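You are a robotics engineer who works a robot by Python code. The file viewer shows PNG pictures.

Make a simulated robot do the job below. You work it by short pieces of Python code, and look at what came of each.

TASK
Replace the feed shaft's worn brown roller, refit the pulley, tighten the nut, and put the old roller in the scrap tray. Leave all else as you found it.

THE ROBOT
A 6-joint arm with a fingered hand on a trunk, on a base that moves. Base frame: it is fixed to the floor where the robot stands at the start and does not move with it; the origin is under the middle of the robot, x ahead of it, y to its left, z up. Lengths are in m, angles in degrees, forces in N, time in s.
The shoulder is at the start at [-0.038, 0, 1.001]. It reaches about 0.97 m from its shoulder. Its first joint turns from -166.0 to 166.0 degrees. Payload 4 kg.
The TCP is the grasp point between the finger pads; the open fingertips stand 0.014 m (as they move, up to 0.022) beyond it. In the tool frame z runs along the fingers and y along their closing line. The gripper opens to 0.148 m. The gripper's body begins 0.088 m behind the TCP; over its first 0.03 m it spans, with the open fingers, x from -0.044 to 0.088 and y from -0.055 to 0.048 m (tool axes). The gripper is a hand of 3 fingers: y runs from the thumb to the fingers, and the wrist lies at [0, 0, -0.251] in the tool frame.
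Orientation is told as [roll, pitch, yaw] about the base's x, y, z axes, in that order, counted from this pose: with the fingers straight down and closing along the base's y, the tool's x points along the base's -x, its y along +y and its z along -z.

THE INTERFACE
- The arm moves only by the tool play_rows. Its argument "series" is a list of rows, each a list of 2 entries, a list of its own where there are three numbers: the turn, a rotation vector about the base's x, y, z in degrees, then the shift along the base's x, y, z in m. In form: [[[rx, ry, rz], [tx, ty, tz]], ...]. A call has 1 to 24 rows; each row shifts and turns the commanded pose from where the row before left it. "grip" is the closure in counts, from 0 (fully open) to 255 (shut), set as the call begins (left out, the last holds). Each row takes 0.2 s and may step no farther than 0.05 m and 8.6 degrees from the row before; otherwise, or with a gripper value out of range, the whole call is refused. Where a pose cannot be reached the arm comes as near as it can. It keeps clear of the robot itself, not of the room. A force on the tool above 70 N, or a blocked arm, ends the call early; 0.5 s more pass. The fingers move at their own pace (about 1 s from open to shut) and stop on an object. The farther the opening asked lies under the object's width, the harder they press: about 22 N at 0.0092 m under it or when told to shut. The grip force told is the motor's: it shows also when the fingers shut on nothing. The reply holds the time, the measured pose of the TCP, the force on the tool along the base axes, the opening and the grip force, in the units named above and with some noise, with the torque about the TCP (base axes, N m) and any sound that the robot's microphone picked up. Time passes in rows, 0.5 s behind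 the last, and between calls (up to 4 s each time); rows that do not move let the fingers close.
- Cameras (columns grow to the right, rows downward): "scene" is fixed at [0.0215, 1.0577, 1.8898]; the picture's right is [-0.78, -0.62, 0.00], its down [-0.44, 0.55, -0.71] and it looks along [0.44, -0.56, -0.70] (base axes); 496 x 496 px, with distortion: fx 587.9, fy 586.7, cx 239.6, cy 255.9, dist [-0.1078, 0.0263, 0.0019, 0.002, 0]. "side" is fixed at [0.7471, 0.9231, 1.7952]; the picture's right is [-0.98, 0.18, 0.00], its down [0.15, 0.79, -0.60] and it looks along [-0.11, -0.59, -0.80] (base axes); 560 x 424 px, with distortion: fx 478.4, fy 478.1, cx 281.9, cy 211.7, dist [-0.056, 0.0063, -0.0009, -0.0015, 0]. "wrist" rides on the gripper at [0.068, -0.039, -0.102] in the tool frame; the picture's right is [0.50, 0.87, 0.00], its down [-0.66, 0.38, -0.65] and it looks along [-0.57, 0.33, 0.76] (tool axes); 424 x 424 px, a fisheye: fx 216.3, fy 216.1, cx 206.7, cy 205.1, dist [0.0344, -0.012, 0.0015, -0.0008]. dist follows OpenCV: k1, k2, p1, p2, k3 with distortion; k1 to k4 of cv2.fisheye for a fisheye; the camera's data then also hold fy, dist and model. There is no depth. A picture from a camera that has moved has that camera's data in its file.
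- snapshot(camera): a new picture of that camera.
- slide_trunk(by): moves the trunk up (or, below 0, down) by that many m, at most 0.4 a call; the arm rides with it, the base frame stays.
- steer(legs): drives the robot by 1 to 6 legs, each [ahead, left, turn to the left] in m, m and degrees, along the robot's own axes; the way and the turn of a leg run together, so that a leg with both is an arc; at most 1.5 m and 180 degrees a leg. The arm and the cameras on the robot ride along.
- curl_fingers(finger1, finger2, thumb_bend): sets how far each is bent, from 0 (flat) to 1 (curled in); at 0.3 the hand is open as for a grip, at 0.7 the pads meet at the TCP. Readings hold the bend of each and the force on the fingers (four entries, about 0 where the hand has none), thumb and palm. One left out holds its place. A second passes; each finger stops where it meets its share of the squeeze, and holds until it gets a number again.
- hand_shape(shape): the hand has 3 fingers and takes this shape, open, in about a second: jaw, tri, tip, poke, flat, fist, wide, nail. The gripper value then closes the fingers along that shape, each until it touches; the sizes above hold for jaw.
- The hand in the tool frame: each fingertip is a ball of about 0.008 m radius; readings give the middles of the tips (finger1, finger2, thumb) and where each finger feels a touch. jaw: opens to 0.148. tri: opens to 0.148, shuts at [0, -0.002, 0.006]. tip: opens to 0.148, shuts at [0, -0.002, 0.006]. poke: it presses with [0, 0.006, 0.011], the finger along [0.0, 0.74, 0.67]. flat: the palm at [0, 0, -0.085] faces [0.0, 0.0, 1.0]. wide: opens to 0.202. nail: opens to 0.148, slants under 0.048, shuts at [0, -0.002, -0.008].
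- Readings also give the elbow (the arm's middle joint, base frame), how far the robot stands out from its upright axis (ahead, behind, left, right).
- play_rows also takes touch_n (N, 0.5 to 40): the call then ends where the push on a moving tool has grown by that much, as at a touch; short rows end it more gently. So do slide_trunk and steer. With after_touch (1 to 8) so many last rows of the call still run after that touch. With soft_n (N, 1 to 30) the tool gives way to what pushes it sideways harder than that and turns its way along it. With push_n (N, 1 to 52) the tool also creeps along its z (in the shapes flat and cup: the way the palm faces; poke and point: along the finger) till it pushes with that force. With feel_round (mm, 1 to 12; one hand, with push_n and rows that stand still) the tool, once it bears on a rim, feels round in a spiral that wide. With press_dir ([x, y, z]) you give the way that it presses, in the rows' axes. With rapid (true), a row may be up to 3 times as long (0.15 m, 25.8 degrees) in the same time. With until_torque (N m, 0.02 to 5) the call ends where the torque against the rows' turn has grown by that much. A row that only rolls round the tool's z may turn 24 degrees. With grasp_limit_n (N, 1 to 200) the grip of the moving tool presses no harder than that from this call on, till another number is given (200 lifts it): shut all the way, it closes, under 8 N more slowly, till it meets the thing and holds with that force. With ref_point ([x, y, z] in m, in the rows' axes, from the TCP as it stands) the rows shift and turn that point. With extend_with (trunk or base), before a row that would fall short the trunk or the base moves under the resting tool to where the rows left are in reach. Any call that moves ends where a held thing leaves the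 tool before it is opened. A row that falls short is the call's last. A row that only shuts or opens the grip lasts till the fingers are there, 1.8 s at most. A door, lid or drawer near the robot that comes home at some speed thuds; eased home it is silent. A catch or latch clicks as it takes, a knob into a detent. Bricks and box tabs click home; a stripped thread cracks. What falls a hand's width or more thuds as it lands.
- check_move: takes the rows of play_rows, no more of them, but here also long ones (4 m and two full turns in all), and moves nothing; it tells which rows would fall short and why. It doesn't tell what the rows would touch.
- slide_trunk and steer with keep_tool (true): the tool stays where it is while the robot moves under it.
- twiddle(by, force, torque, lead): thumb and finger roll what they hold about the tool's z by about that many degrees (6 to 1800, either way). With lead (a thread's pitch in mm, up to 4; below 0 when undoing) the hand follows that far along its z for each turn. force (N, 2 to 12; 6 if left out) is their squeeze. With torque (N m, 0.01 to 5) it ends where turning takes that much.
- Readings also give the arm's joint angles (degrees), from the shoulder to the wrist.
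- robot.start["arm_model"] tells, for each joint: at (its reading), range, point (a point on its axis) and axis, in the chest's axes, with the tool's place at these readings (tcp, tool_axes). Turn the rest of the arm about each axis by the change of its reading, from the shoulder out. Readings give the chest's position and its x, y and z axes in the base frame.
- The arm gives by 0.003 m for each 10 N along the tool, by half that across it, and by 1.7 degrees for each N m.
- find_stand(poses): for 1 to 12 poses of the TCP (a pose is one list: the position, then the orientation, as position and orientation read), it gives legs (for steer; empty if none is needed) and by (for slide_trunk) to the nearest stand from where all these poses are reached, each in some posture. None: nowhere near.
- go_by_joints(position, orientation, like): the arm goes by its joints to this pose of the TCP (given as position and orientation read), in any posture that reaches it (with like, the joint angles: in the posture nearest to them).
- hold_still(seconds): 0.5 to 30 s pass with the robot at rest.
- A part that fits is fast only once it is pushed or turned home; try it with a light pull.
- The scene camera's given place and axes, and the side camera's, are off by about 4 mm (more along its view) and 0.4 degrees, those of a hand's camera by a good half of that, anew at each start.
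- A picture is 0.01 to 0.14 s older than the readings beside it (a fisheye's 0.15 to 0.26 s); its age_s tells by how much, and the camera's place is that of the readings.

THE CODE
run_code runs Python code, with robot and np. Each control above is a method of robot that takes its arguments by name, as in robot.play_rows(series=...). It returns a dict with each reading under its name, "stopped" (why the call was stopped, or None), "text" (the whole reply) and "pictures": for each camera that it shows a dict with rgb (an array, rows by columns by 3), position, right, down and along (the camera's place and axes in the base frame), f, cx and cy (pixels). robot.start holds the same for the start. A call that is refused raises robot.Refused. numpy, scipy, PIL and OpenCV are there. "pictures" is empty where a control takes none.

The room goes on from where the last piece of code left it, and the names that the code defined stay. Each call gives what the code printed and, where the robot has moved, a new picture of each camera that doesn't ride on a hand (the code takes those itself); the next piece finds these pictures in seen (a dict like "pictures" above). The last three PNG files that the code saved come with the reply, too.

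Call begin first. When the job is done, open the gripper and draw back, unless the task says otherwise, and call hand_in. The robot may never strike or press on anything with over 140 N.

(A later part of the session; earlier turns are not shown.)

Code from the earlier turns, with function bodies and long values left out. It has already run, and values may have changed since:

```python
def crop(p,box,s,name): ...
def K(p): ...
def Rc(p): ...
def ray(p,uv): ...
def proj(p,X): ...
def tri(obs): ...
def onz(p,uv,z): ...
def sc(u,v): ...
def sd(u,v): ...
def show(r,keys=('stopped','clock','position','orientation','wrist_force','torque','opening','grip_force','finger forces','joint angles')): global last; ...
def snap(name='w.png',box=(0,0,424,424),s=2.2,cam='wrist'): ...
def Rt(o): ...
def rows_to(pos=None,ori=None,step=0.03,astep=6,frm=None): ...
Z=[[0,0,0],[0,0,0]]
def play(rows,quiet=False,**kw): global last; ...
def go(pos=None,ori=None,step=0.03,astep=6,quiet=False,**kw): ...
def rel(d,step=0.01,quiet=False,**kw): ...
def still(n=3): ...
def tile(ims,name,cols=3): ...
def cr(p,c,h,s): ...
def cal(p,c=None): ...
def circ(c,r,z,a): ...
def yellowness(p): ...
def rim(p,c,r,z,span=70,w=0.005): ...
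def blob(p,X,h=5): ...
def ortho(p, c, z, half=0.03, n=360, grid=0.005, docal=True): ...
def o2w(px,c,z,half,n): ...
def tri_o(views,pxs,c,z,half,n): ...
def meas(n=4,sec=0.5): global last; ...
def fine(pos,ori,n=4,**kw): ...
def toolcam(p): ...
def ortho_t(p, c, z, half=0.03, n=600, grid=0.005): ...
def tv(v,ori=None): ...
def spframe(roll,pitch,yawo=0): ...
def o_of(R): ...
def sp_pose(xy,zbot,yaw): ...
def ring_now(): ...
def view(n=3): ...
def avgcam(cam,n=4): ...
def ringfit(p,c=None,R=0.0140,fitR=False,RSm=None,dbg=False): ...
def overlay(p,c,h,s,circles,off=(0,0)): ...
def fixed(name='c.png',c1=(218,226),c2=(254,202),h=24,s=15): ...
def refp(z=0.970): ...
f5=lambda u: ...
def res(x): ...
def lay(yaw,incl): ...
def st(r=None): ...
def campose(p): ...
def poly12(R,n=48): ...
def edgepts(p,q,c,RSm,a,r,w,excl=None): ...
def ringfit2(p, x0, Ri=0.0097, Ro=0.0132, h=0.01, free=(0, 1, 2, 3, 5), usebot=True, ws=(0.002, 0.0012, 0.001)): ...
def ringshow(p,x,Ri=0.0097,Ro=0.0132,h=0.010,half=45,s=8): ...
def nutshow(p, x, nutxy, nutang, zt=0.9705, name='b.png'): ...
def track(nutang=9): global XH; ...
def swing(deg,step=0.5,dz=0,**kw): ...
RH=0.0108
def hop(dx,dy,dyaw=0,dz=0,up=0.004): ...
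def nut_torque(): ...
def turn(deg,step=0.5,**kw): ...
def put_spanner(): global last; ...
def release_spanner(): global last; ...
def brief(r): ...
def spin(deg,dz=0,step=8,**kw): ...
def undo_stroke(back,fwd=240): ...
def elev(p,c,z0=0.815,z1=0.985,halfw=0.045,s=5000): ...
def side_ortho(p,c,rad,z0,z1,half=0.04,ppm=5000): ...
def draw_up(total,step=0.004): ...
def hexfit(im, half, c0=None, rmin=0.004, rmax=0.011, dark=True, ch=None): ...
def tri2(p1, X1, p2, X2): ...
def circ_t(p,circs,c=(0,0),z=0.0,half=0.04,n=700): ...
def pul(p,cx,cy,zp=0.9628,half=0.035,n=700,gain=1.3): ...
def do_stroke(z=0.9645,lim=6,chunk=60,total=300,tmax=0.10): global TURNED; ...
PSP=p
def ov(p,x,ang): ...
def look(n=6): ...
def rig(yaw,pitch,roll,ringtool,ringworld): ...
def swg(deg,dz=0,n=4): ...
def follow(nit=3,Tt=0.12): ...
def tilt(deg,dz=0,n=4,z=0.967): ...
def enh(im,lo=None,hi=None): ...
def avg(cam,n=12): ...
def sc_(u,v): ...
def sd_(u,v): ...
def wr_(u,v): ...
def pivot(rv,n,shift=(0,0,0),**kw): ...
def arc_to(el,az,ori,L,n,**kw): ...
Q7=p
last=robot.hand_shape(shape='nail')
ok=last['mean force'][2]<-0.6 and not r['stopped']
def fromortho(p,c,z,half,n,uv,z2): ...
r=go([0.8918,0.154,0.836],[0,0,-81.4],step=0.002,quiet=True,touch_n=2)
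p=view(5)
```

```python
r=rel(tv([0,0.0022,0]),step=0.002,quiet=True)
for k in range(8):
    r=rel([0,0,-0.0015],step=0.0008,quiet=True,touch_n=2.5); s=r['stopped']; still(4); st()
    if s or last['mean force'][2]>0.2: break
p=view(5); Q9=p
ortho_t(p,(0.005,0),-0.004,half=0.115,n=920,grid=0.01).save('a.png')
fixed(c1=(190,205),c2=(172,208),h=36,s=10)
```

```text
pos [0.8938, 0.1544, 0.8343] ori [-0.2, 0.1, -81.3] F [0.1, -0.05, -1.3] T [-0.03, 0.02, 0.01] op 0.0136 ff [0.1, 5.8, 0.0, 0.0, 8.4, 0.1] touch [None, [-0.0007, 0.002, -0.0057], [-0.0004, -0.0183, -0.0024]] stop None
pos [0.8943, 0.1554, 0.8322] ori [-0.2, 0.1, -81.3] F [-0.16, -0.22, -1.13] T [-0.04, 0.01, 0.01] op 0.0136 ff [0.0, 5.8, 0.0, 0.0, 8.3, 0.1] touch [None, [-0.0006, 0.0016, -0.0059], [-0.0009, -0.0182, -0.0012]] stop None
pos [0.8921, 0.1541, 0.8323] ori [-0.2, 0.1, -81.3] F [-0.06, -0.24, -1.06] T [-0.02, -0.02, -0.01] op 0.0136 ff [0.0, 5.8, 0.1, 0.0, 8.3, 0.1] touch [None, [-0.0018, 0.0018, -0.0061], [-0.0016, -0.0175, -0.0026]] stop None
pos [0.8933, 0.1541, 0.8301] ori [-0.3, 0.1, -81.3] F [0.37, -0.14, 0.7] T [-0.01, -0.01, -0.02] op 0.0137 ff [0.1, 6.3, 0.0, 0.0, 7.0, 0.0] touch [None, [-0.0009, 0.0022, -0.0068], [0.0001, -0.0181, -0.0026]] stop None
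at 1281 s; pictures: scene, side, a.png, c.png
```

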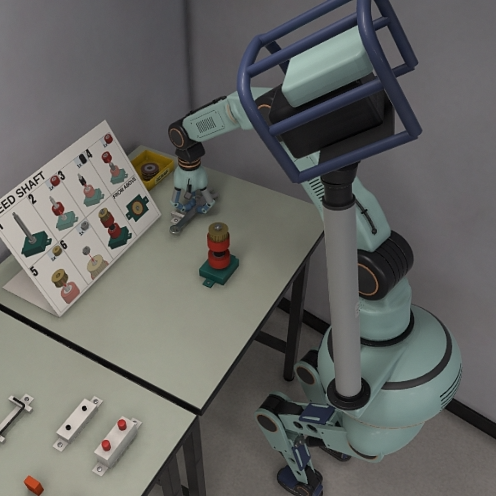

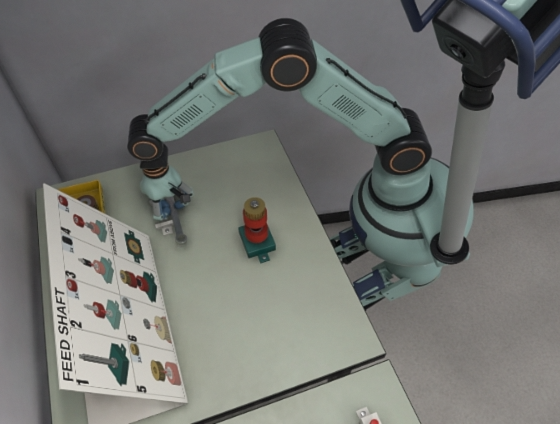

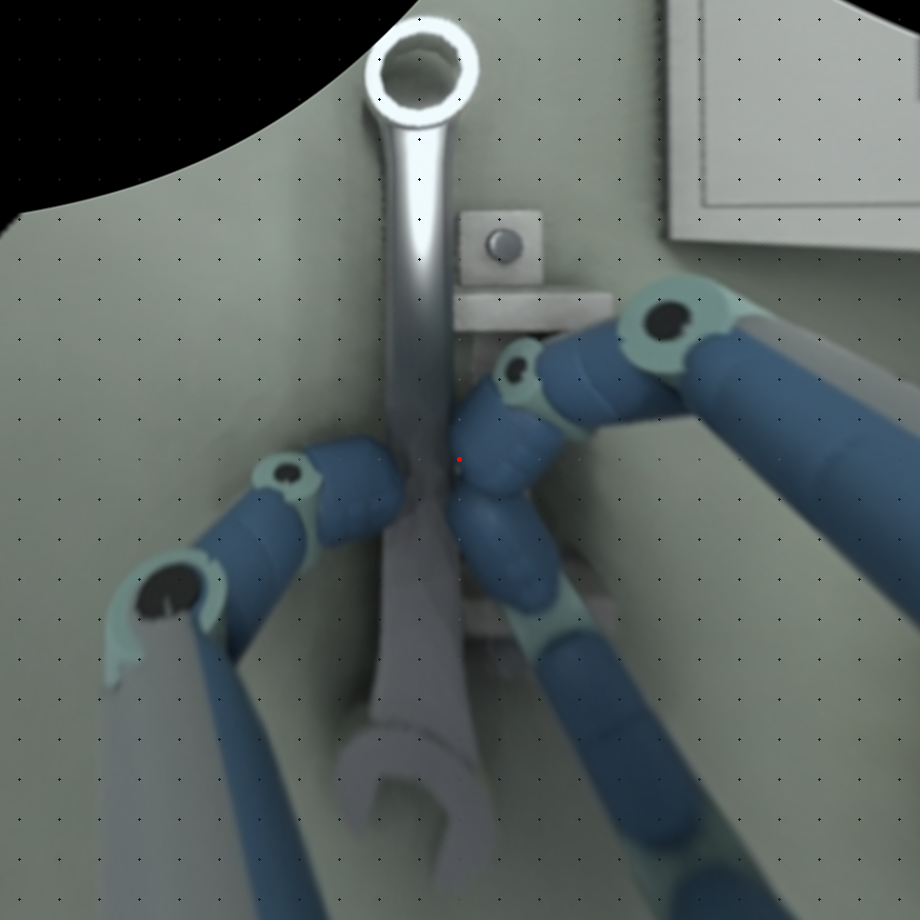

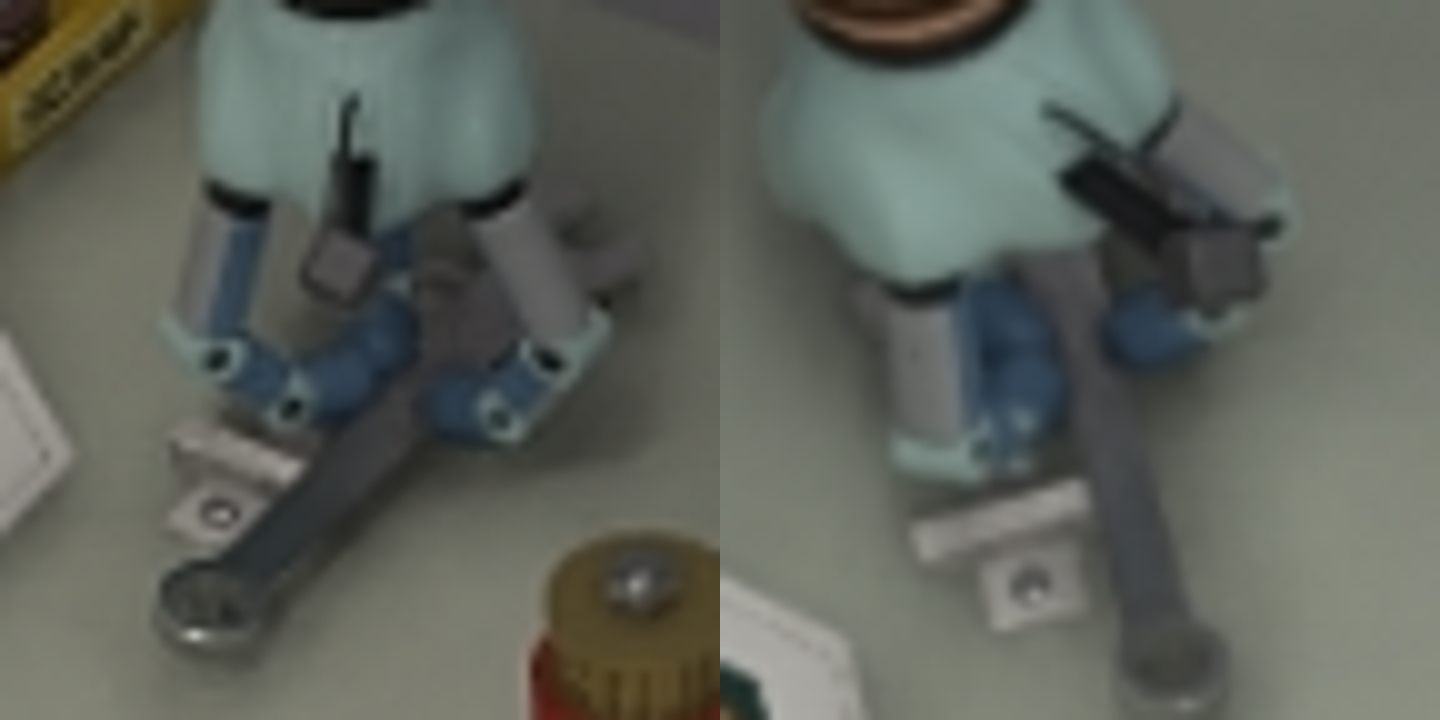

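```python
for k in range(2):
    r=rel([0,0,-0.001],step=0.0005,quiet=True); still(4); st()
    if last['mean force'][2]>4: break
p0_=view(4)
play([Z]*6,grip=200,quiet=True); st(); print(last['fingertips'])
p=view(5); Q10=p
tile([ortho_t(q,(0.005,0),-0.004,half=0.115,n=760,grid=0.01) for q in (p0_,p)],'a.png',2)
fixed(c1=(190,205),c2=(172,208),h=36,s=10)
```

```text
pos [0.8932, 0.1541, 0.8298] ori [-0.3, 0.1, -81.3] F [0.13, -0.12, 1.95] T [-0.02, 0.02, 0.01] op 0.0141 ff [0.0, 6.7, 0.0, 0.0, 6.8, 0.1] touch [None, [-0.0024, 0.0016, -0.0067], [0.0, -0.0175, -0.0016]] stop None
pos [0.8926, 0.1543, 0.8305] ori [-0.3, 0.1, -81.3] F [0.01, -0.28, 2.73] T [0.01, 0.01, 0.01] op 0.0142 ff [0.1, 6.3, 0.1, 0.0, 7.2, 0.1] touch [None, [-0.0026, 0.0012, -0.0082], [-0.0017, -0.0178, -0.0024]] stop None
pos [0.8923, 0.1543, 0.8306] ori [-0.3, 0.1, -81.3] F [-0.34, 0.05, -0.06] T [0.02, -0.02, -0.02] op 0.0311 ff [0.0, 0.1, 0.0, 0.0, 0.4, 0.1] touch None stop None
[[0.0214, 0.013, -0.0082], [-0.0201, 0.0114, -0.008], [0.0001, -0.025, -0.0066]]
at 1287 s; pictures: scene, side, a.png, c.png
```

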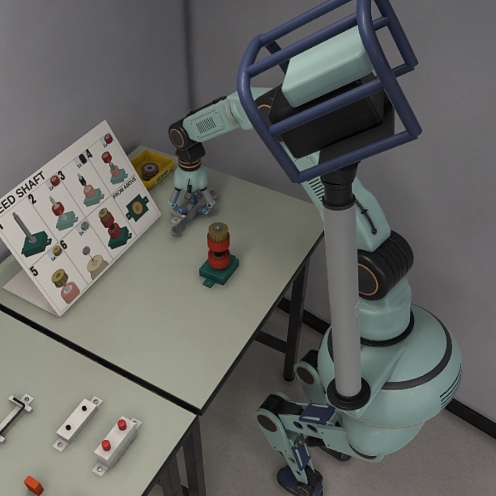

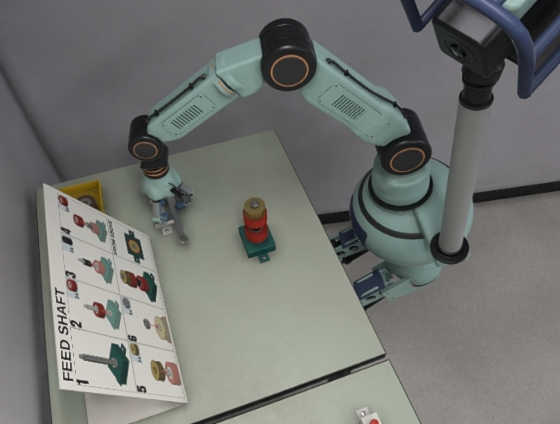

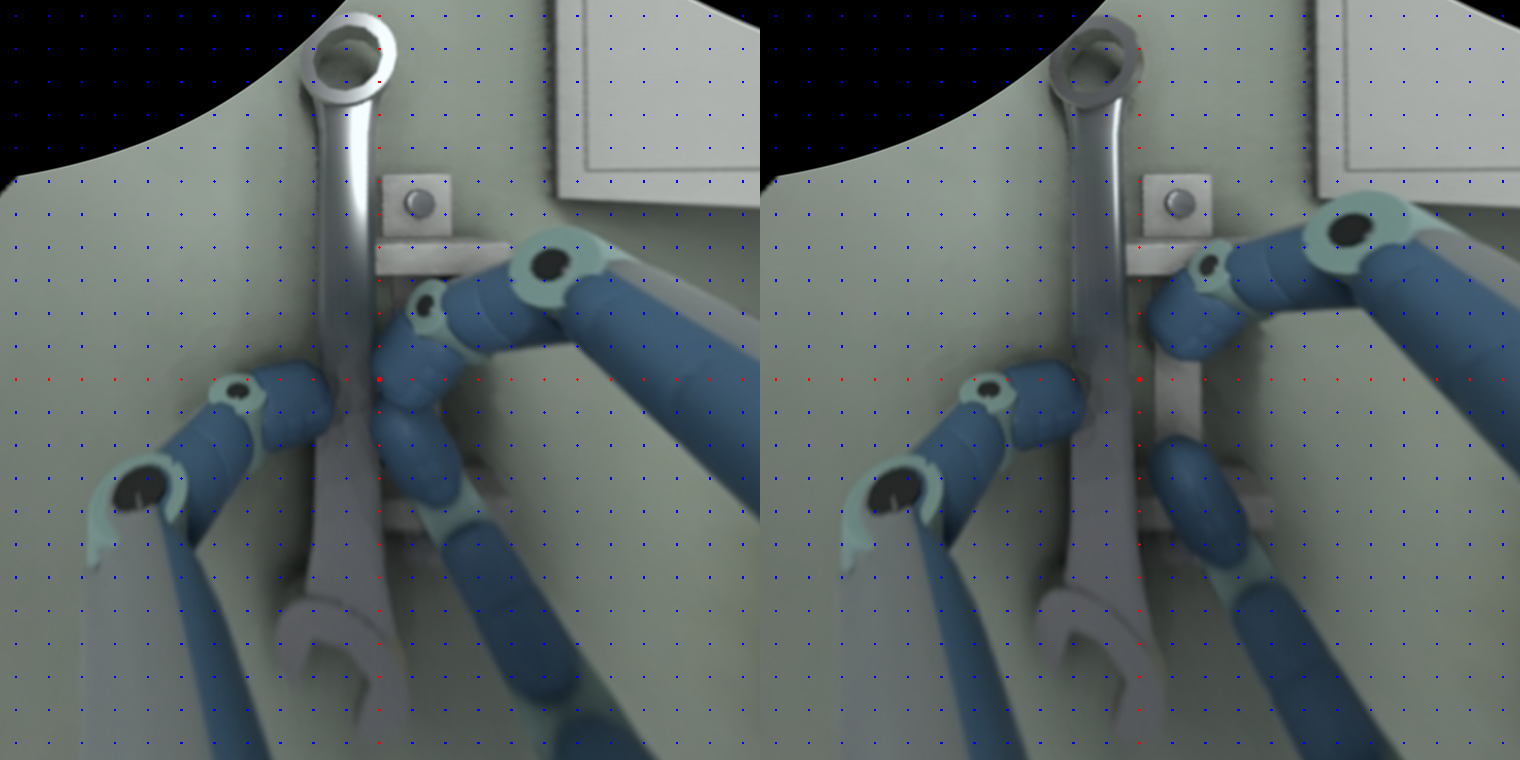

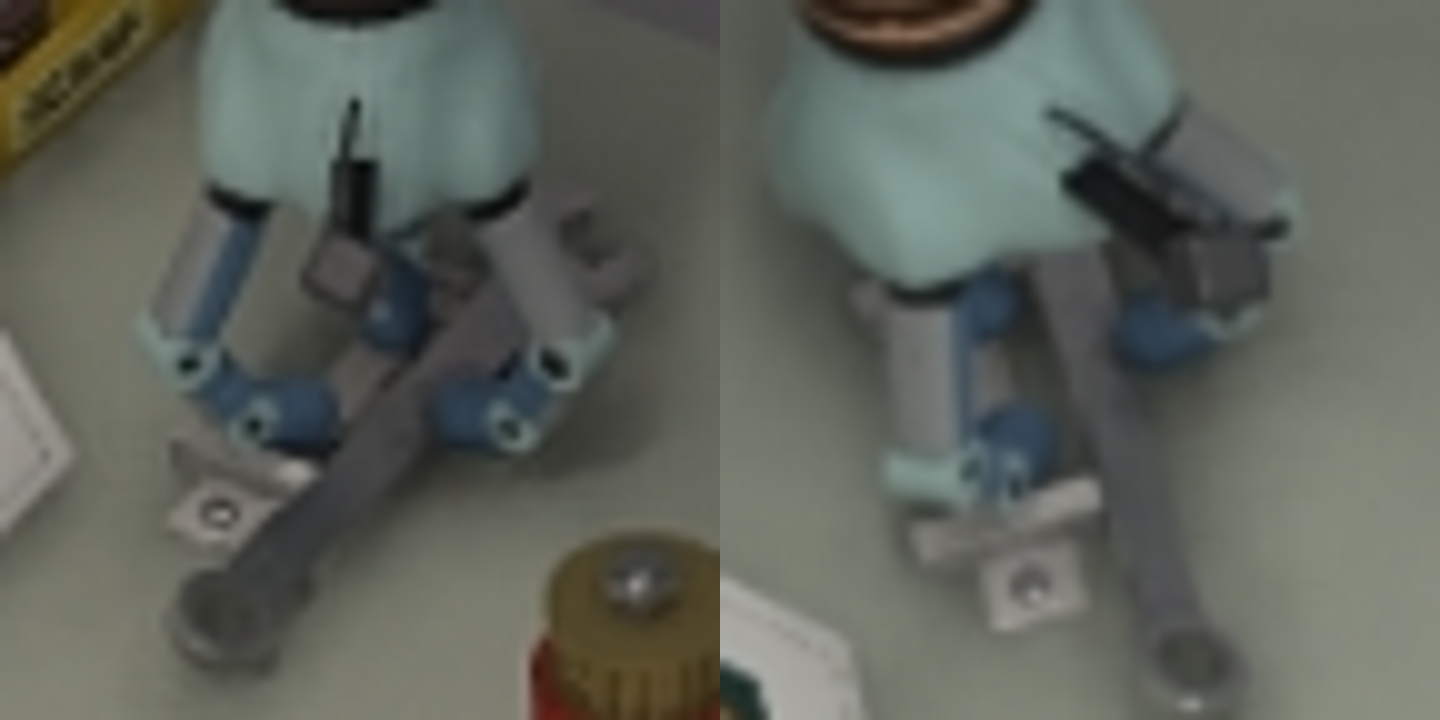

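```python
r=rel(tv([0,-0.004,0]),step=0.002,quiet=True,touch_n=3); 
play([Z]*3,grip=200,grasp_limit_n=200,quiet=True); st()
r=rel([0,0,-0.0055],step=0.001,quiet=True,touch_n=2.5); still(3); st()
ims=[view(3)]
for g in (209,218):
    play([[[0,0,0],tv([0,-0.0008,0]).tolist()]]*3+[Z]*4,grip=g,quiet=True); st(); print(last['fingertips']); ims.append(view(3))
tile([ortho_t(q,(0.005,0),-0.008,half=0.115,n=600,grid=0.01) for q in ims],'a.png',3)
fixed(c1=(190,205),c2=(172,208),h=36,s=10)
```

```text
pos [0.8896, 0.1519, 0.8284] ori [-0.3, 0.1, -81.3] F [-0.27, -0.26, 0.18] T [0.0, -0.02, 0.05] op 0.0327 ff [0.0, 0.1, 0.1, 0.0, 0.0, 0.0] touch None stop None
{'stopped': "stopped in row 4: the force on the tool changed by as much as was asked; the commanded pose now lies on the row's line, as far along as the tool got", 'clock': 1289.4, 'position': [0.8892, 0.1512, 0.8273], 'orientation': [-0.2, 0.0, -81.3], 'wrist_force': [-0.1, 0.8, 0.5], 'torque': [-0.04, -0.05, 0.04], 'opening': 0.0321, 'grip_force': 0.0, 'finger forces': [0.0, 1.1, 0.0, 0.1, 0.1, 0.1], 'joint angles': [3.9, 28.9, 0.0, 88.1, 1.1, 51.9, -13.2]}
pos [0.8893, 0.1513, 0.8274] ori [-0.2, 0.0, -81.3] F [0.01, 0.11, 1.39] T [-0.09, -0.03, 0.04] op 0.0316 ff [0.0, 1.6, 0.0, 0.0, 0.1, 0.0] touch [None, [-0.0341, 0.0179, -0.0046], None] stop None
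pos [0.8885, 0.154, 0.8272] ori [-0.3, 0.1, -81.3] F [-0.16, 0.04, 0.84] T [0.0, 0.0, 0.02] op 0.027 ff [0.1, 0.0, 0.0, 0.0, 0.1, 0.0] touch None stop None
[[0.0179, 0.0111, -0.0072], [-0.0181, 0.0111, -0.0079], [-0.0001, -0.0205, -0.0078]]
pos [0.8851, 0.1514, 0.8272] ori [-0.3, 0.1, -81.3] F [-0.18, -0.1, 2.1] T [0.03, -0.01, 0.01] op 0.021 ff [0.8, 0.8, 0.1, 0.0, 2.0, 0.0] touch [[0.0155, 0.0024, -0.0058], [-0.0147, 0.0035, -0.0077], [0.0009, -0.0141, -0.0015]] stop None
[[0.0147, 0.0084, -0.0088], [-0.0152, 0.0096, -0.0081], [0.0003, -0.0209, -0.0078]]
at 1294 s; pictures: scene, side, a.png, c.png
```

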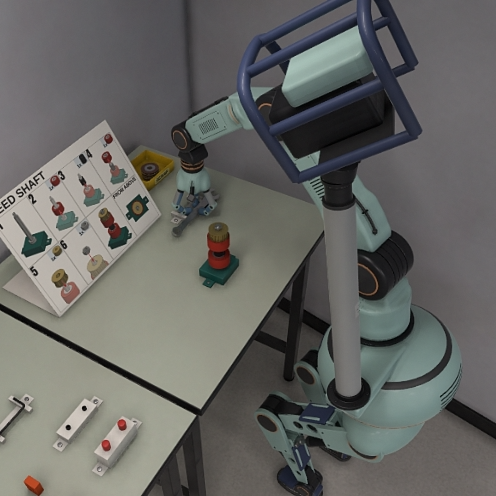

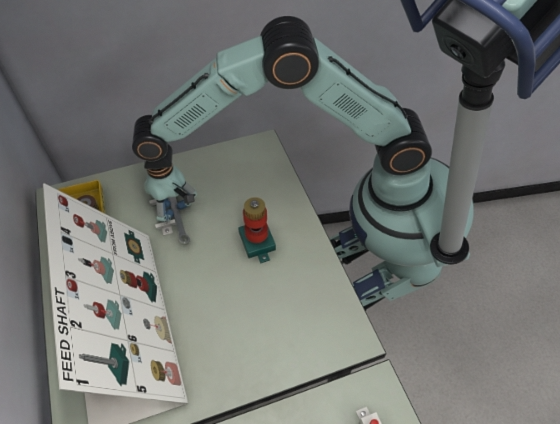

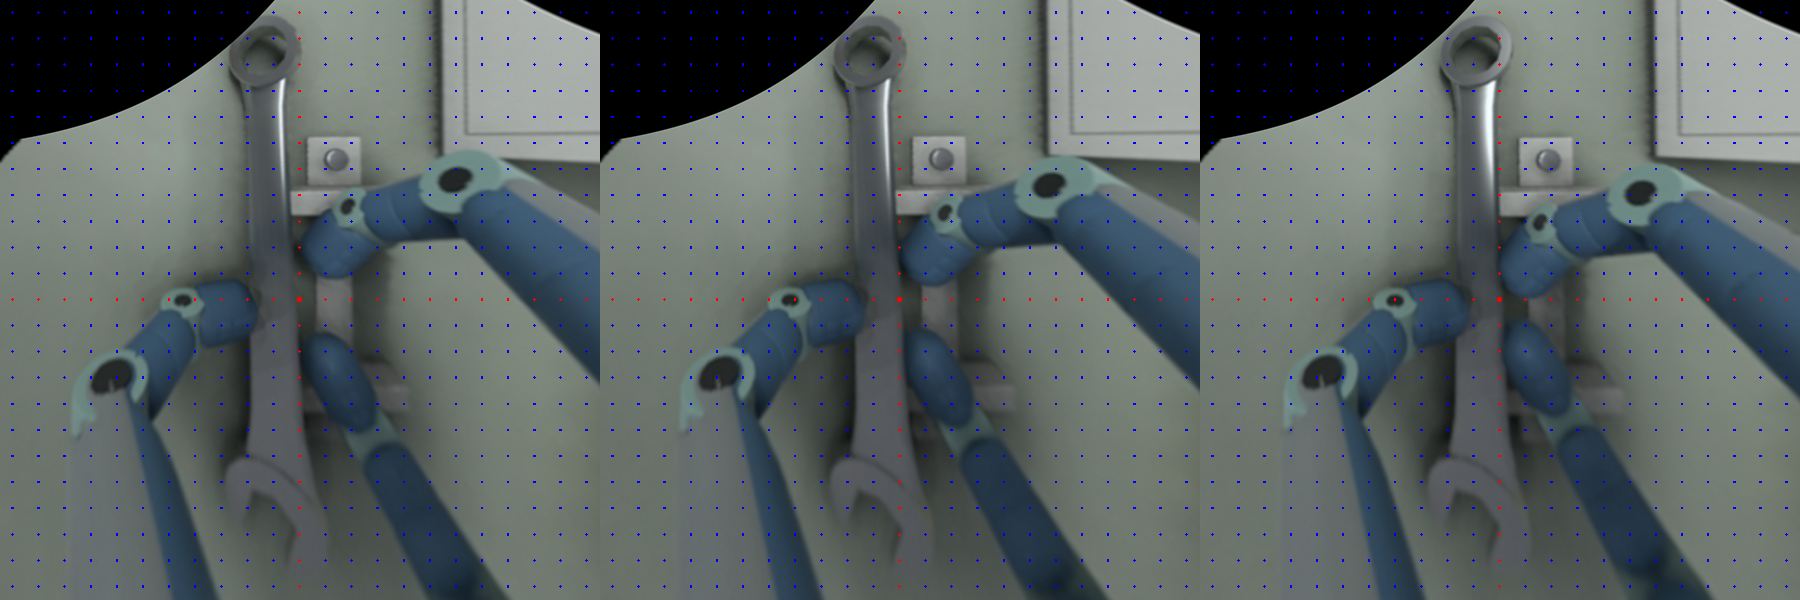

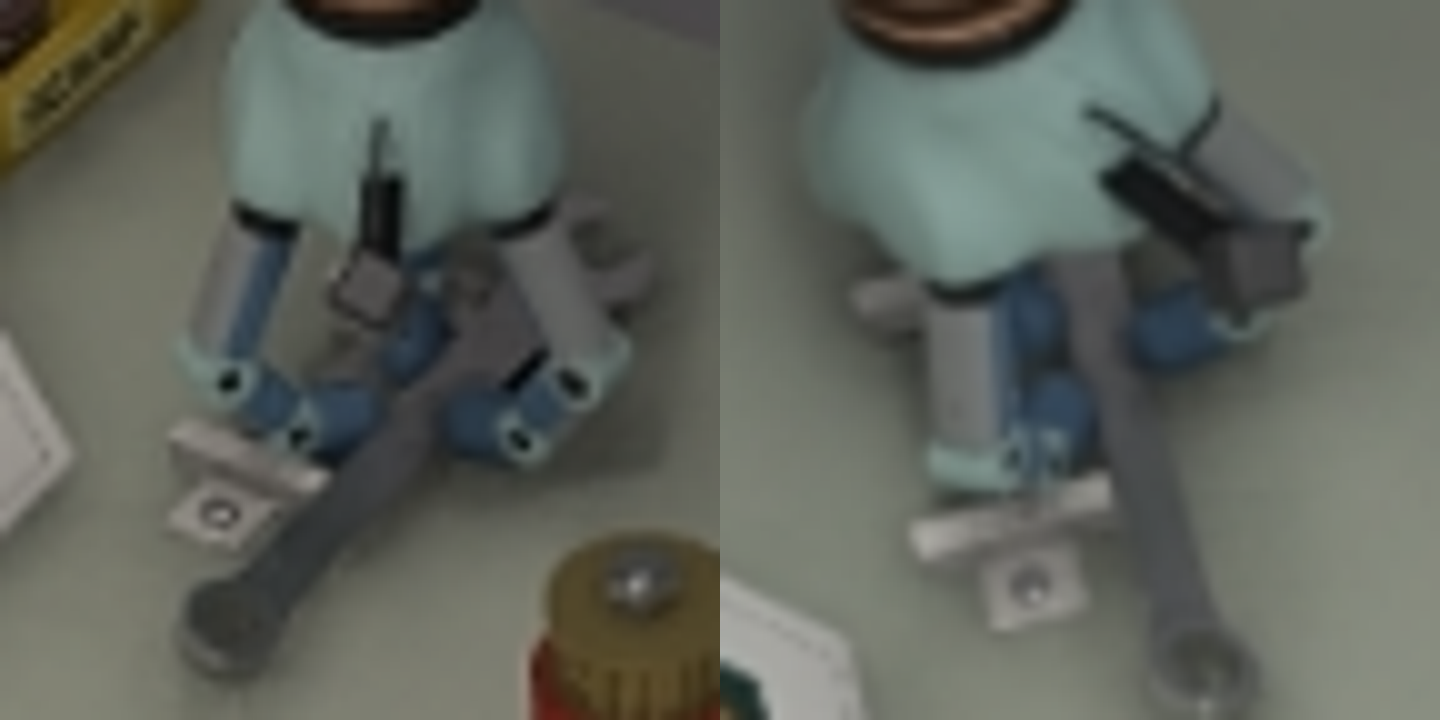

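```python
play([[[0,0,0],[0,0,0.0005]]]*3+[Z]*3,grip=198,quiet=True); st()
r=rel([0,0,0.035],step=0.004,quiet=True); st()
last=robot.hand_shape(shape='jaw')
last=robot.curl_fingers(finger1=0.64,finger2=0.64,thumb_bend=0.55); still(3); st(); print(last['fingertips'])
p=view(6); Q11=p
zt=last['position'][2]-0.833
ortho_t(p,(0.005,0),zt,half=0.115,n=920,grid=0.01).save('a.png')
x,ne,e=ringfit2(p,[0.100,-0.009,zt-0.003,25,0,0],h=RH,free=(0,1,2,3,4),usebot=False,ws=(0.004,0.003,0.002,0.001)); print(x,ne,e)
ringshow(p,x,h=RH,half=36,s=10).save('b.png')
fixed(c1=(190,205),c2=(172,208),h=36,s=10)
```

```text
pos [0.885, 0.1534, 0.8282] ori [-0.3, 0.1, -81.3] F [0.25, 0.16, 0.29] T [-0.01, 0.01, -0.01] op 0.0329 ff [0.0, 0.1, 0.1, 0.0, 0.0, 0.0] touch None stop None
pos [0.8848, 0.152, 0.863] ori [-0.3, 0.1, -81.3] F [0.3, -0.2, -0.8] T [-0.02, -0.03, -0.01] op 0.0329 ff [0.1, 0.0, 0.0, 0.0, 0.0, 0.0] touch None stop None
pos [0.8849, 0.152, 0.8631] ori [-0.3, 0.1, -81.3] F [-0.04, 0.14, -0.22] T [-0.04, -0.01, -0.04] op 0.0342 ff [0.1, 0.1, 0.1, 0.0, 0.0, 0.1] touch None stop None
[[0.0166, 0.0104, 0.0065], [-0.0172, 0.0097, 0.0062], [-0.0007, -0.0361, 0.006]]
[ 0.1012 -0.0055  0.0365  2.6137  2.7478  0.    ] [48, 9] 0.35
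at 1301 s; pictures: scene, side, a.png, b.png, c.png
```

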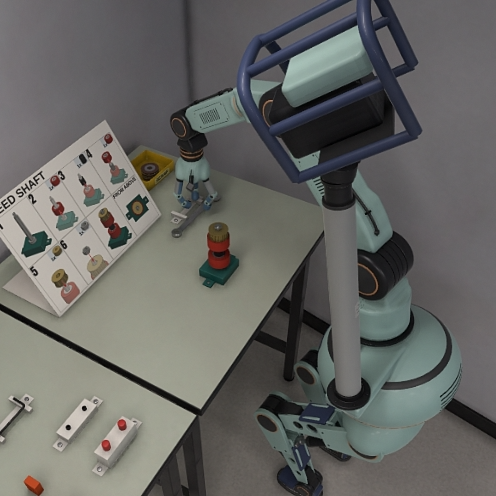

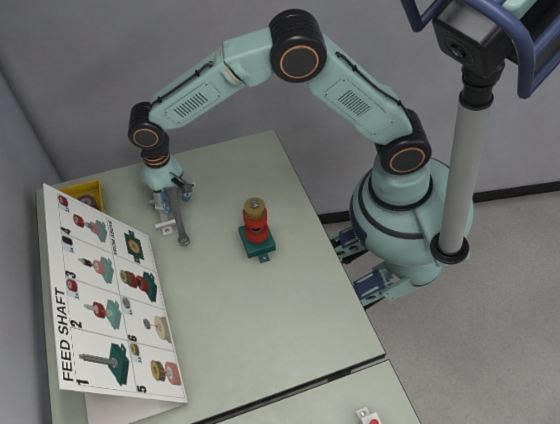

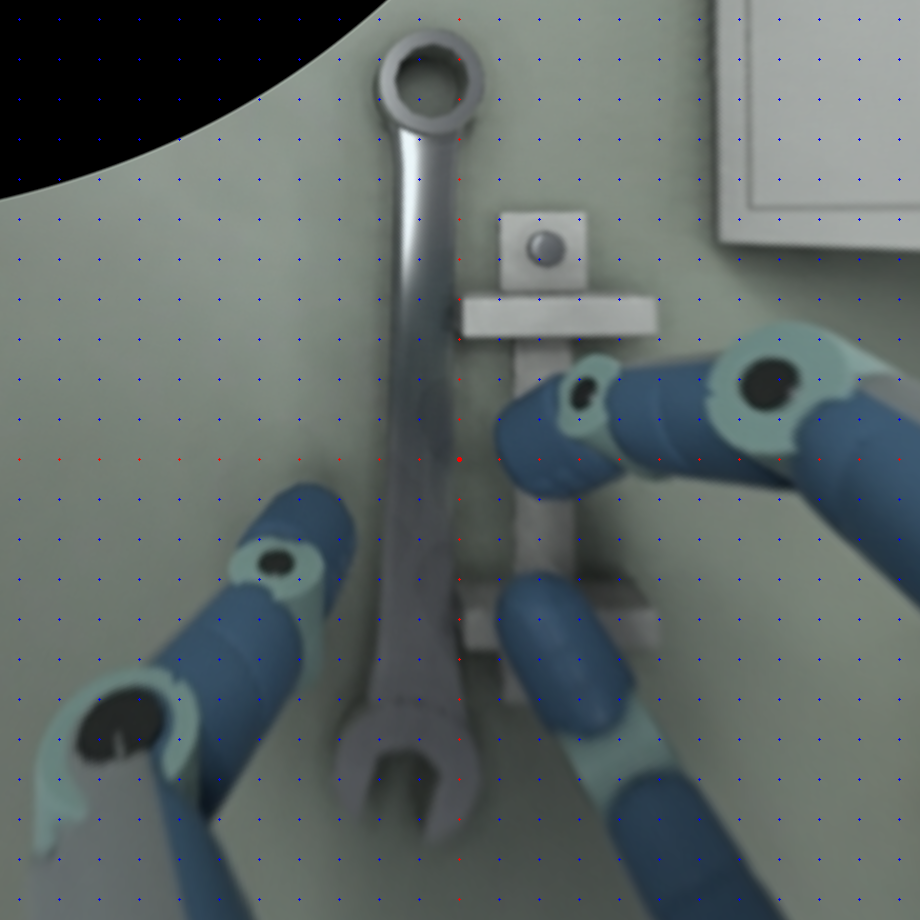

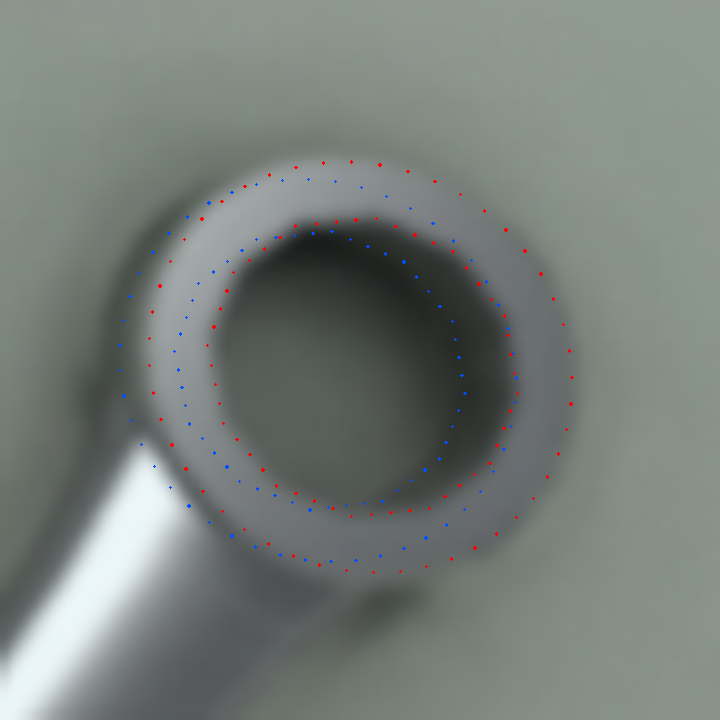

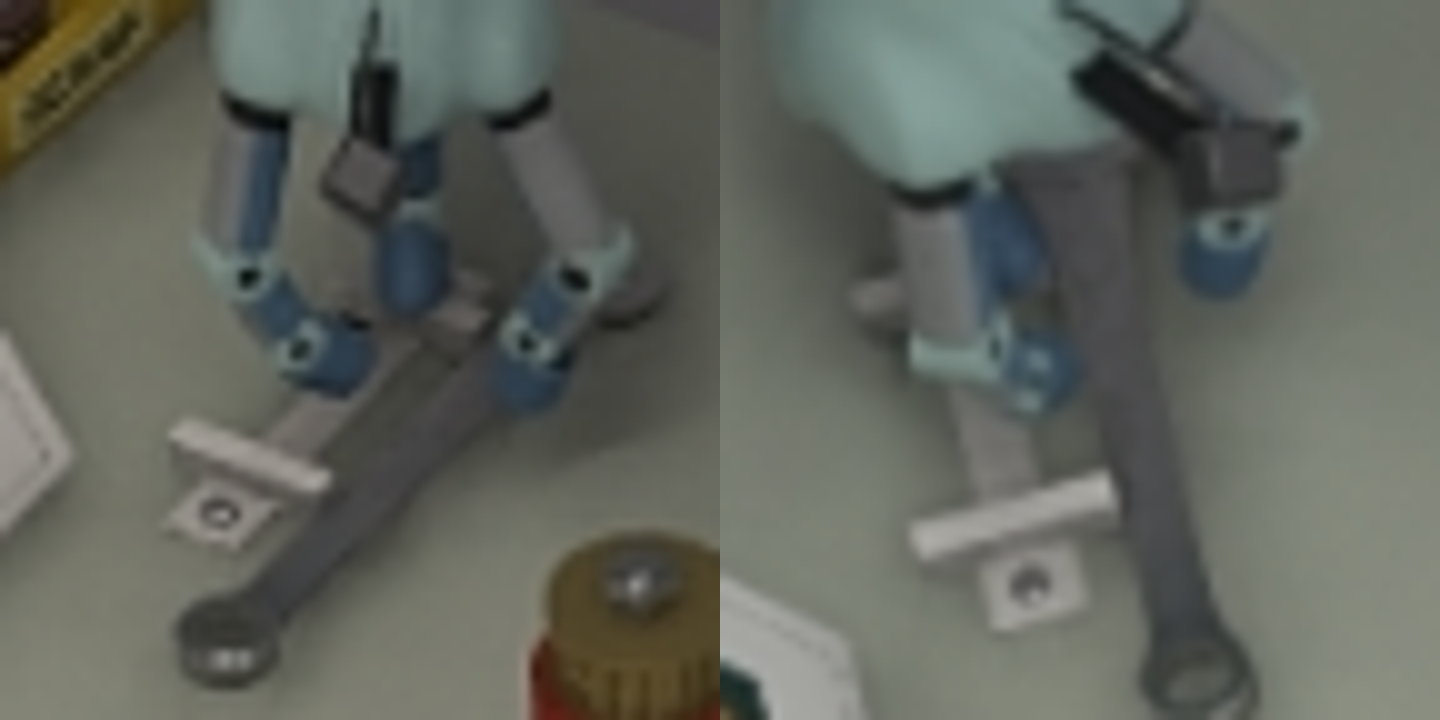

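```python
last=robot.hand_shape(shape='nail')
play([Z]*6,grip=195,grasp_limit_n=200,quiet=True); print(last['fingertips'])
YH=np.array([np.cos(np.radians(8.7)),np.sin(np.radians(8.7)),0])
OT=[10,0,-81.3]; TB=np.array([0,-0.026,-0.008])
ball=np.array([0.8562,0.1476,0.845])
r=go(ball-Rt(OT)@TB,OT,step=0.006,astep=3,quiet=True,touch_n=3); st()
r=rel([0,0,-0.010],step=0.002,quiet=True,touch_n=2.5); 
if not r['stopped']: r=rel([0,0,-0.009],step=0.001,quiet=True,touch_n=2)
still(3); st(); print('ball',np.array(last['position'])+tv(last['fingertips'][2]))
p=view(5); Q12=p
ortho(p,[0.875,0.155],0.827,0.06,720,0.005).save('a.png')
fixed(c1=(190,205),c2=(172,208),h=36,s=10)
```

```text
[[0.0222, 0.0122, -0.0083], [-0.022, 0.0118, -0.0076], [-0.0004, -0.0253, -0.0076]]
pos [0.8824, 0.1522, 0.8415] ori [9.6, 0.0, -81.3] F [-0.9, -0.4, 0.0] T [0.02, 0.01, 0.02] op 0.0346 ff [0.0, 0.0, 0.1, 0.0, 0.1, 0.0] touch None stop None
{'stopped': "stopped in row 9: the force on the tool changed by as much as was asked; the commanded pose now lies on the row's line, as far along as the tool got", 'clock': 1310.5, 'position': [0.8838, 0.1516, 0.8248], 'orientation': [9.6, 0.0, -81.3], 'wrist_force': [-0.5, 0.4, 0.1], 'torque': [0.0, 0.02, 0.01], 'opening': 0.0342, 'grip_force': 0.0, 'finger forces': [0.1, 0.3, 0.0, 0.0, 0.3, 0.0], 'joint angles': [5.0, 23.4, 0.0, 100.0, 5.5, 36.1, -17.7]}
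pos [0.8839, 0.1516, 0.8249] ori [9.6, 0.0, -81.3] F [-0.31, 0.42, 0.21] T [-0.01, -0.05, 0.02] op 0.0345 ff [0.0, 0.9, 0.0, 0.0, 0.1, 0.1] touch [None, [-0.0335, 0.0169, -0.0049], None] stop None
ball [0.858  0.1472 0.8282]
at 1311 s; pictures: scene, side, a.png, c.png
```

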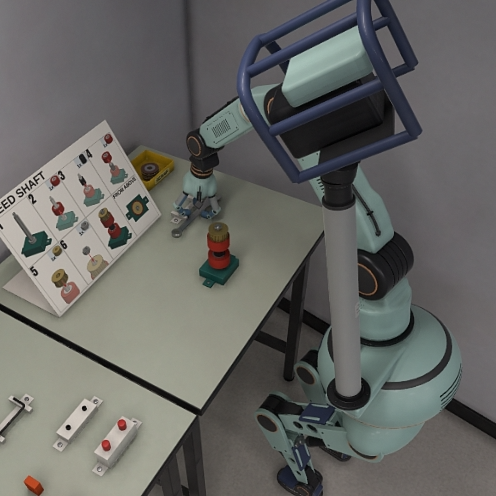

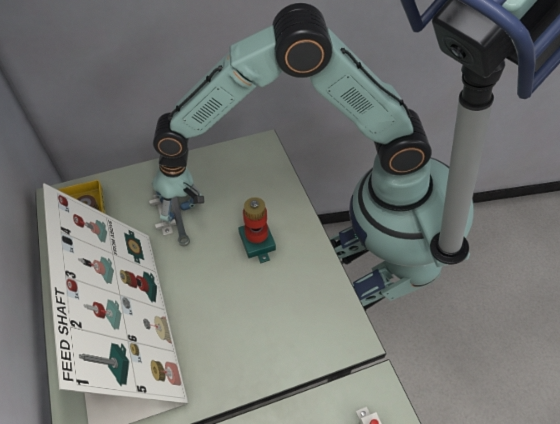

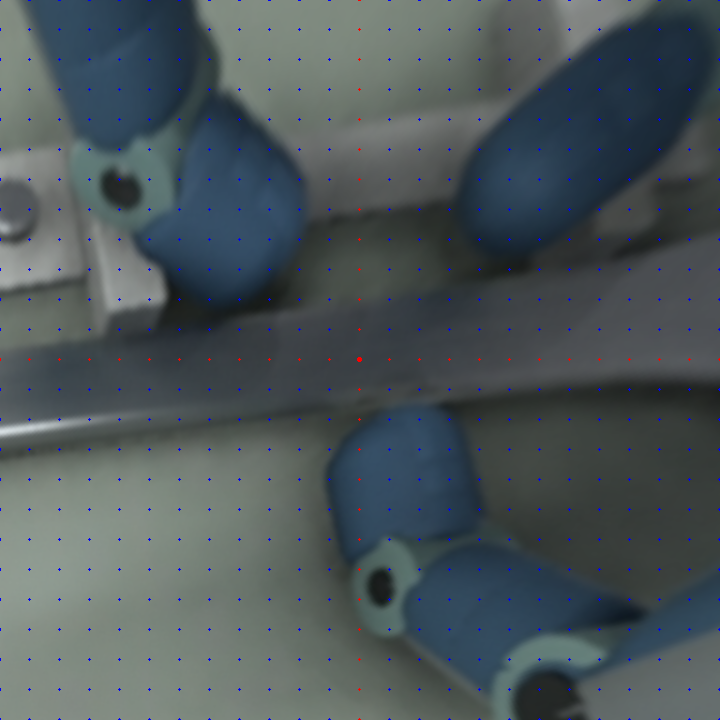

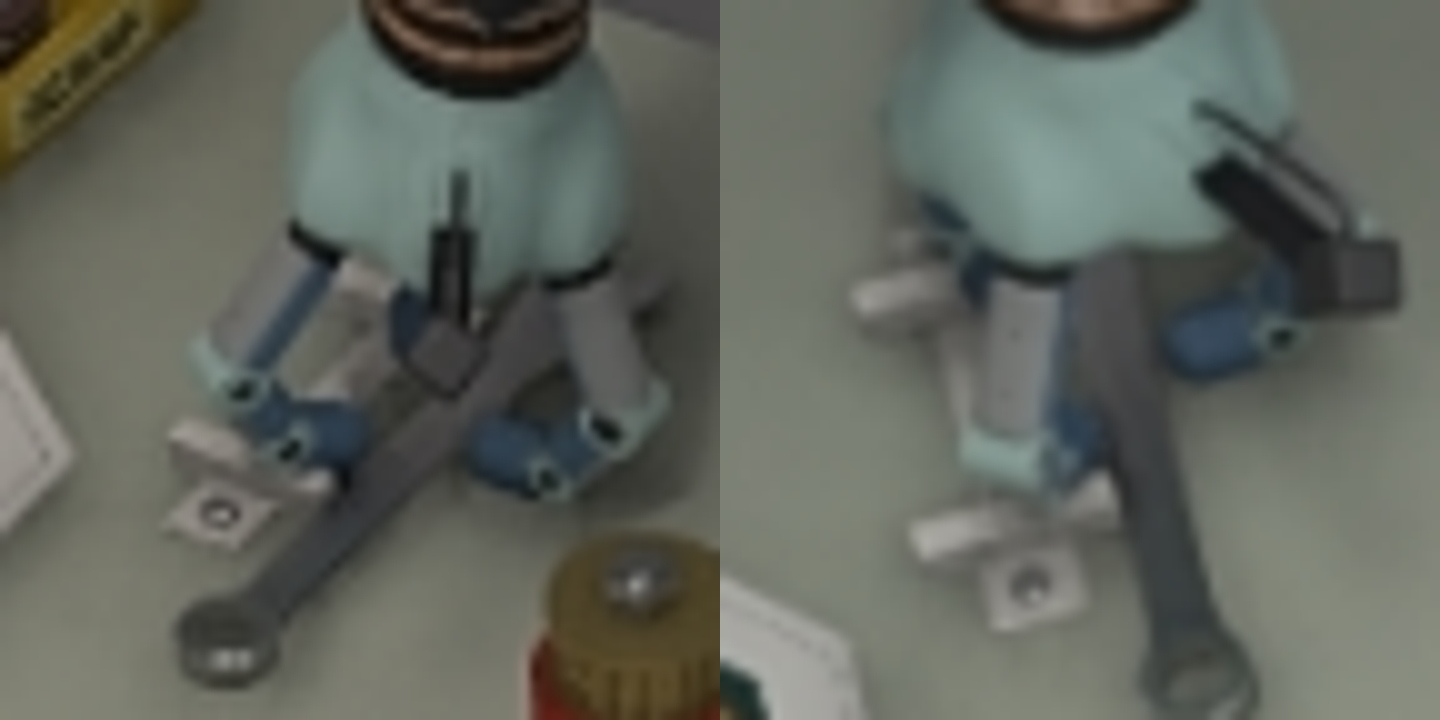

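```python
XHd=np.array([-YH[1],YH[0],0])
play([[[0,0,0],(XHd*0.0005).tolist()]]*2+[Z]*4,grip=202,quiet=True); st()
r=rel([0,0,-0.0012],step=0.0006,quiet=True); still(3); st()
for k in range(8):
    F=np.array(last['mean force']); dz=float(np.clip((F[2]-1.0)*0.0003,-0.0005,0.0005))
    r=rel(YH*0.001+[0,0,dz],step=0.0006,quiet=True); still(4); st()
    if np.array(last['mean force'])@YH<-2.8: break
print('ball',np.array(last['position'])+tv(last['fingertips'][2]),last['fingertips'])
p=view(5); Q12=p
ortho(p,[0.875,0.155],0.827,0.06,720,0.005).save('a.png')
```

```text
pos [0.8823, 0.1535, 0.8235] ori [9.6, 0.0, -81.3] F [0.29, 0.23, -0.55] T [0.02, -0.01, 0.0] op 0.0297 ff [0.0, 0.0, 0.0, 0.0, 0.1, 0.0] touch None stop None
pos [0.8827, 0.1533, 0.8237] ori [9.6, 0.0, -81.3] F [0.02, -0.23, 0.75] T [-0.01, -0.02, 0.0] op 0.0312 ff [0.0, 0.7, 0.0, 0.0, 0.0, 0.0] touch [None, [-0.0347, 0.0167, -0.0067], None] stop None
pos [0.8843, 0.152, 0.8239] ori [9.6, 0.0, -81.3] F [-0.03, 0.23, 1.16] T [-0.04, 0.04, 0.01] op 0.0312 ff [0.1, 0.3, 0.0, 0.0, 0.4, 0.0] touch [None, [-0.034, 0.0165, -0.0061], [-0.0009, -0.0254, 0.0001]] stop None
pos [0.8848, 0.1532, 0.8241] ori [9.6, 0.0, -81.3] F [-0.1, 0.03, 0.42] T [0.0, -0.03, 0.0] op 0.0311 ff [0.0, 0.1, 0.0, 0.1, 0.3, 0.0] touch [None, None, [-0.0007, -0.0244, 0.0002]] stop None
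pos [0.8842, 0.1552, 0.8226] ori [9.7, 0.1, -81.3] F [-0.72, -0.66, 2.03] T [0.01, 0.03, -0.02] op 0.0305 ff [1.7, 0.1, 0.0, 0.1, 1.9, 0.1] touch [[0.0344, 0.0166, -0.006], None, [0.0, -0.0204, -0.0032]] stop None
pos [0.8859, 0.1539, 0.8235] ori [9.6, 0.0, -81.3] F [-1.13, 0.13, 0.53] T [-0.02, 0.03, 0.03] op 0.0318 ff [0.0, 0.1, 0.1, 0.0, 1.3, 0.0] touch [None, None, [0.0004, -0.019, -0.0039]] stop None
pos [0.887, 0.1537, 0.8238] ori [9.6, 0.0, -81.3] F [-2.74, -0.08, 0.73] T [0.04, 0.0, -0.03] op 0.0318 ff [0.1, 0.0, 0.0, 0.0, 3.1, 0.0] touch [None, None, [-0.0005, -0.0183, -0.0047]] stop None
pos [0.8872, 0.1539, 0.8241] ori [9.5, 0.0, -81.3] F [-4.82, -0.92, 0.77] T [0.0, 0.06, 0.03] op 0.0317 ff [0.0, 0.0, 0.0, 0.0, 5.1, 0.0] touch [None, None, [0.0008, -0.018, -0.0057]] stop None
ball [0.8623 0.15   0.8281] [[0.0211, 0.0114, -0.009], [-0.0201, 0.0114, -0.008], [-0.0001, -0.0242, -0.0081]]
at 1324 s; pictures: scene, side, a.png
```

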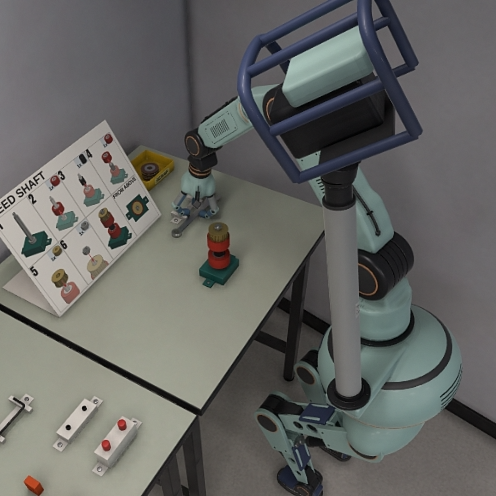

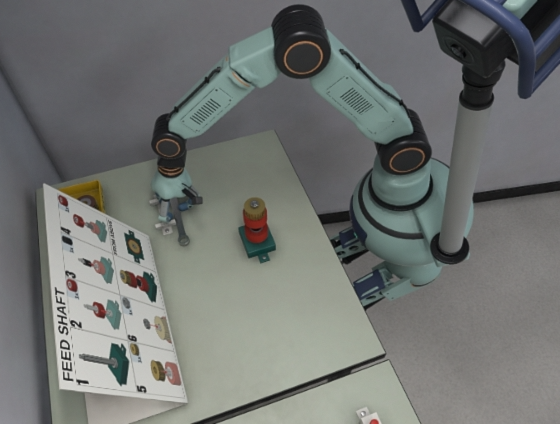

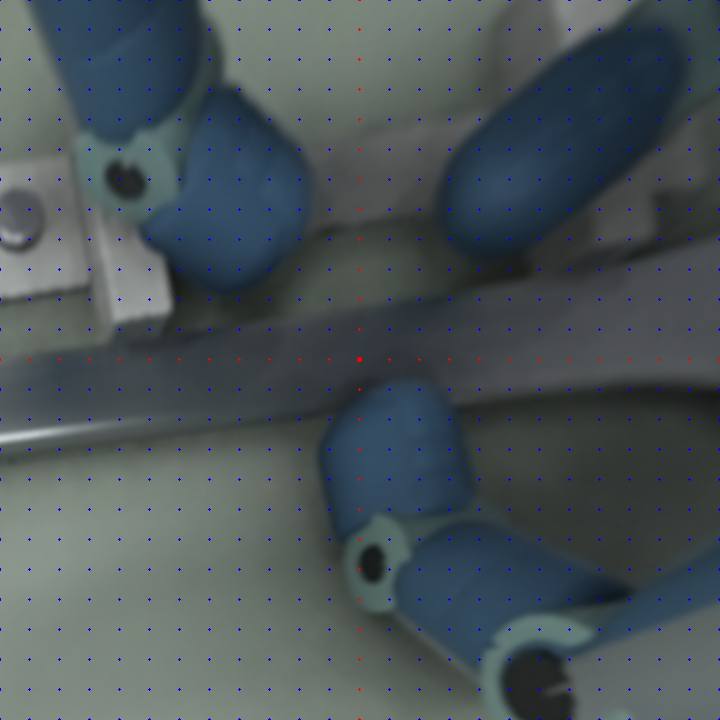

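```python
ims=[]; ADV=0
def lift_steps(n,dz=0.001,Ft=3.5,amax=0.0012):
    global ADV
    for k in range(n):
        f=-np.array(last['mean force'])@YH; a=float(np.clip((Ft-f)*0.0003,-0.0005,amax)); ADV+=a
        r=rel(YH*a+[0,0,dz],step=0.0006,quiet=True); still(3)
        print(round(ADV,4),last['position'],'f',round(-np.array(last['mean force'])@YH,1),'Fz',last['mean force'][2],last['finger forces'],last.get('touch'),r['stopped'])
        if last['finger forces'][4]<0.25: break
lift_steps(4); ims.append(view(3))
lift_steps(4); ims.append(view(3))
tile([ortho(q,[0.875,0.165],0.83,0.11,700,0.01) for q in ims],'a.png',2)
fixed(c1=(190,205),c2=(172,208),h=36,s=10)
```

```text
-0.0004 [0.8868, 0.1537, 0.8243] f 4.9 Fz 0.73 [0.0, 0.0, 0.0, 0.1, 5.0, 0.0] [None, None, [0.0002, -0.0174, -0.0047]] None
-0.0008 [0.8869, 0.1545, 0.8256] f 3.9 Fz -1.14 [0.1, 0.1, 0.1, 0.0, 4.1, 0.0] [None, None, [-0.002, -0.0184, -0.0032]] None
-0.0009 [0.8872, 0.1544, 0.8261] f 3.3 Fz -0.79 [0.0, 0.0, 0.0, 0.1, 3.8, 0.0] [None, None, [-0.0012, -0.0183, -0.003]] None
-0.0009 [0.8858, 0.1539, 0.8275] f 3.7 Fz -1.17 [0.1, 0.0, 0.0, 0.0, 4.3, 0.1] [None, None, [-0.0029, -0.0194, -0.0017]] None
-0.0009 [0.8864, 0.1536, 0.8285] f 3.7 Fz -1.15 [0.0, 0.0, 0.1, 0.0, 4.5, 0.1] [None, None, [-0.0033, -0.0182, -0.0017]] None
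-0.001 [0.8849, 0.1541, 0.8294] f 3.6 Fz -1.13 [0.0, 0.0, 0.0, 0.1, 4.7, 0.0] [None, None, [-0.0022, -0.0177, -0.0026]] None
-0.001 [0.8858, 0.154, 0.8295] f 3.7 Fz -0.67 [0.0, 0.0, 0.0, 0.1, 3.8, 0.0] [None, None, [-0.0021, -0.0181, -0.0036]] None
-0.0011 [0.8862, 0.1532, 0.8296] f 3.1 Fz -0.28 [0.0, 0.0, 0.1, 0.1, 3.7, 0.1] [None, None, [-0.0025, -0.0187, -0.0038]] None
at 1335 s; pictures: scene, side, a.png, c.png
```

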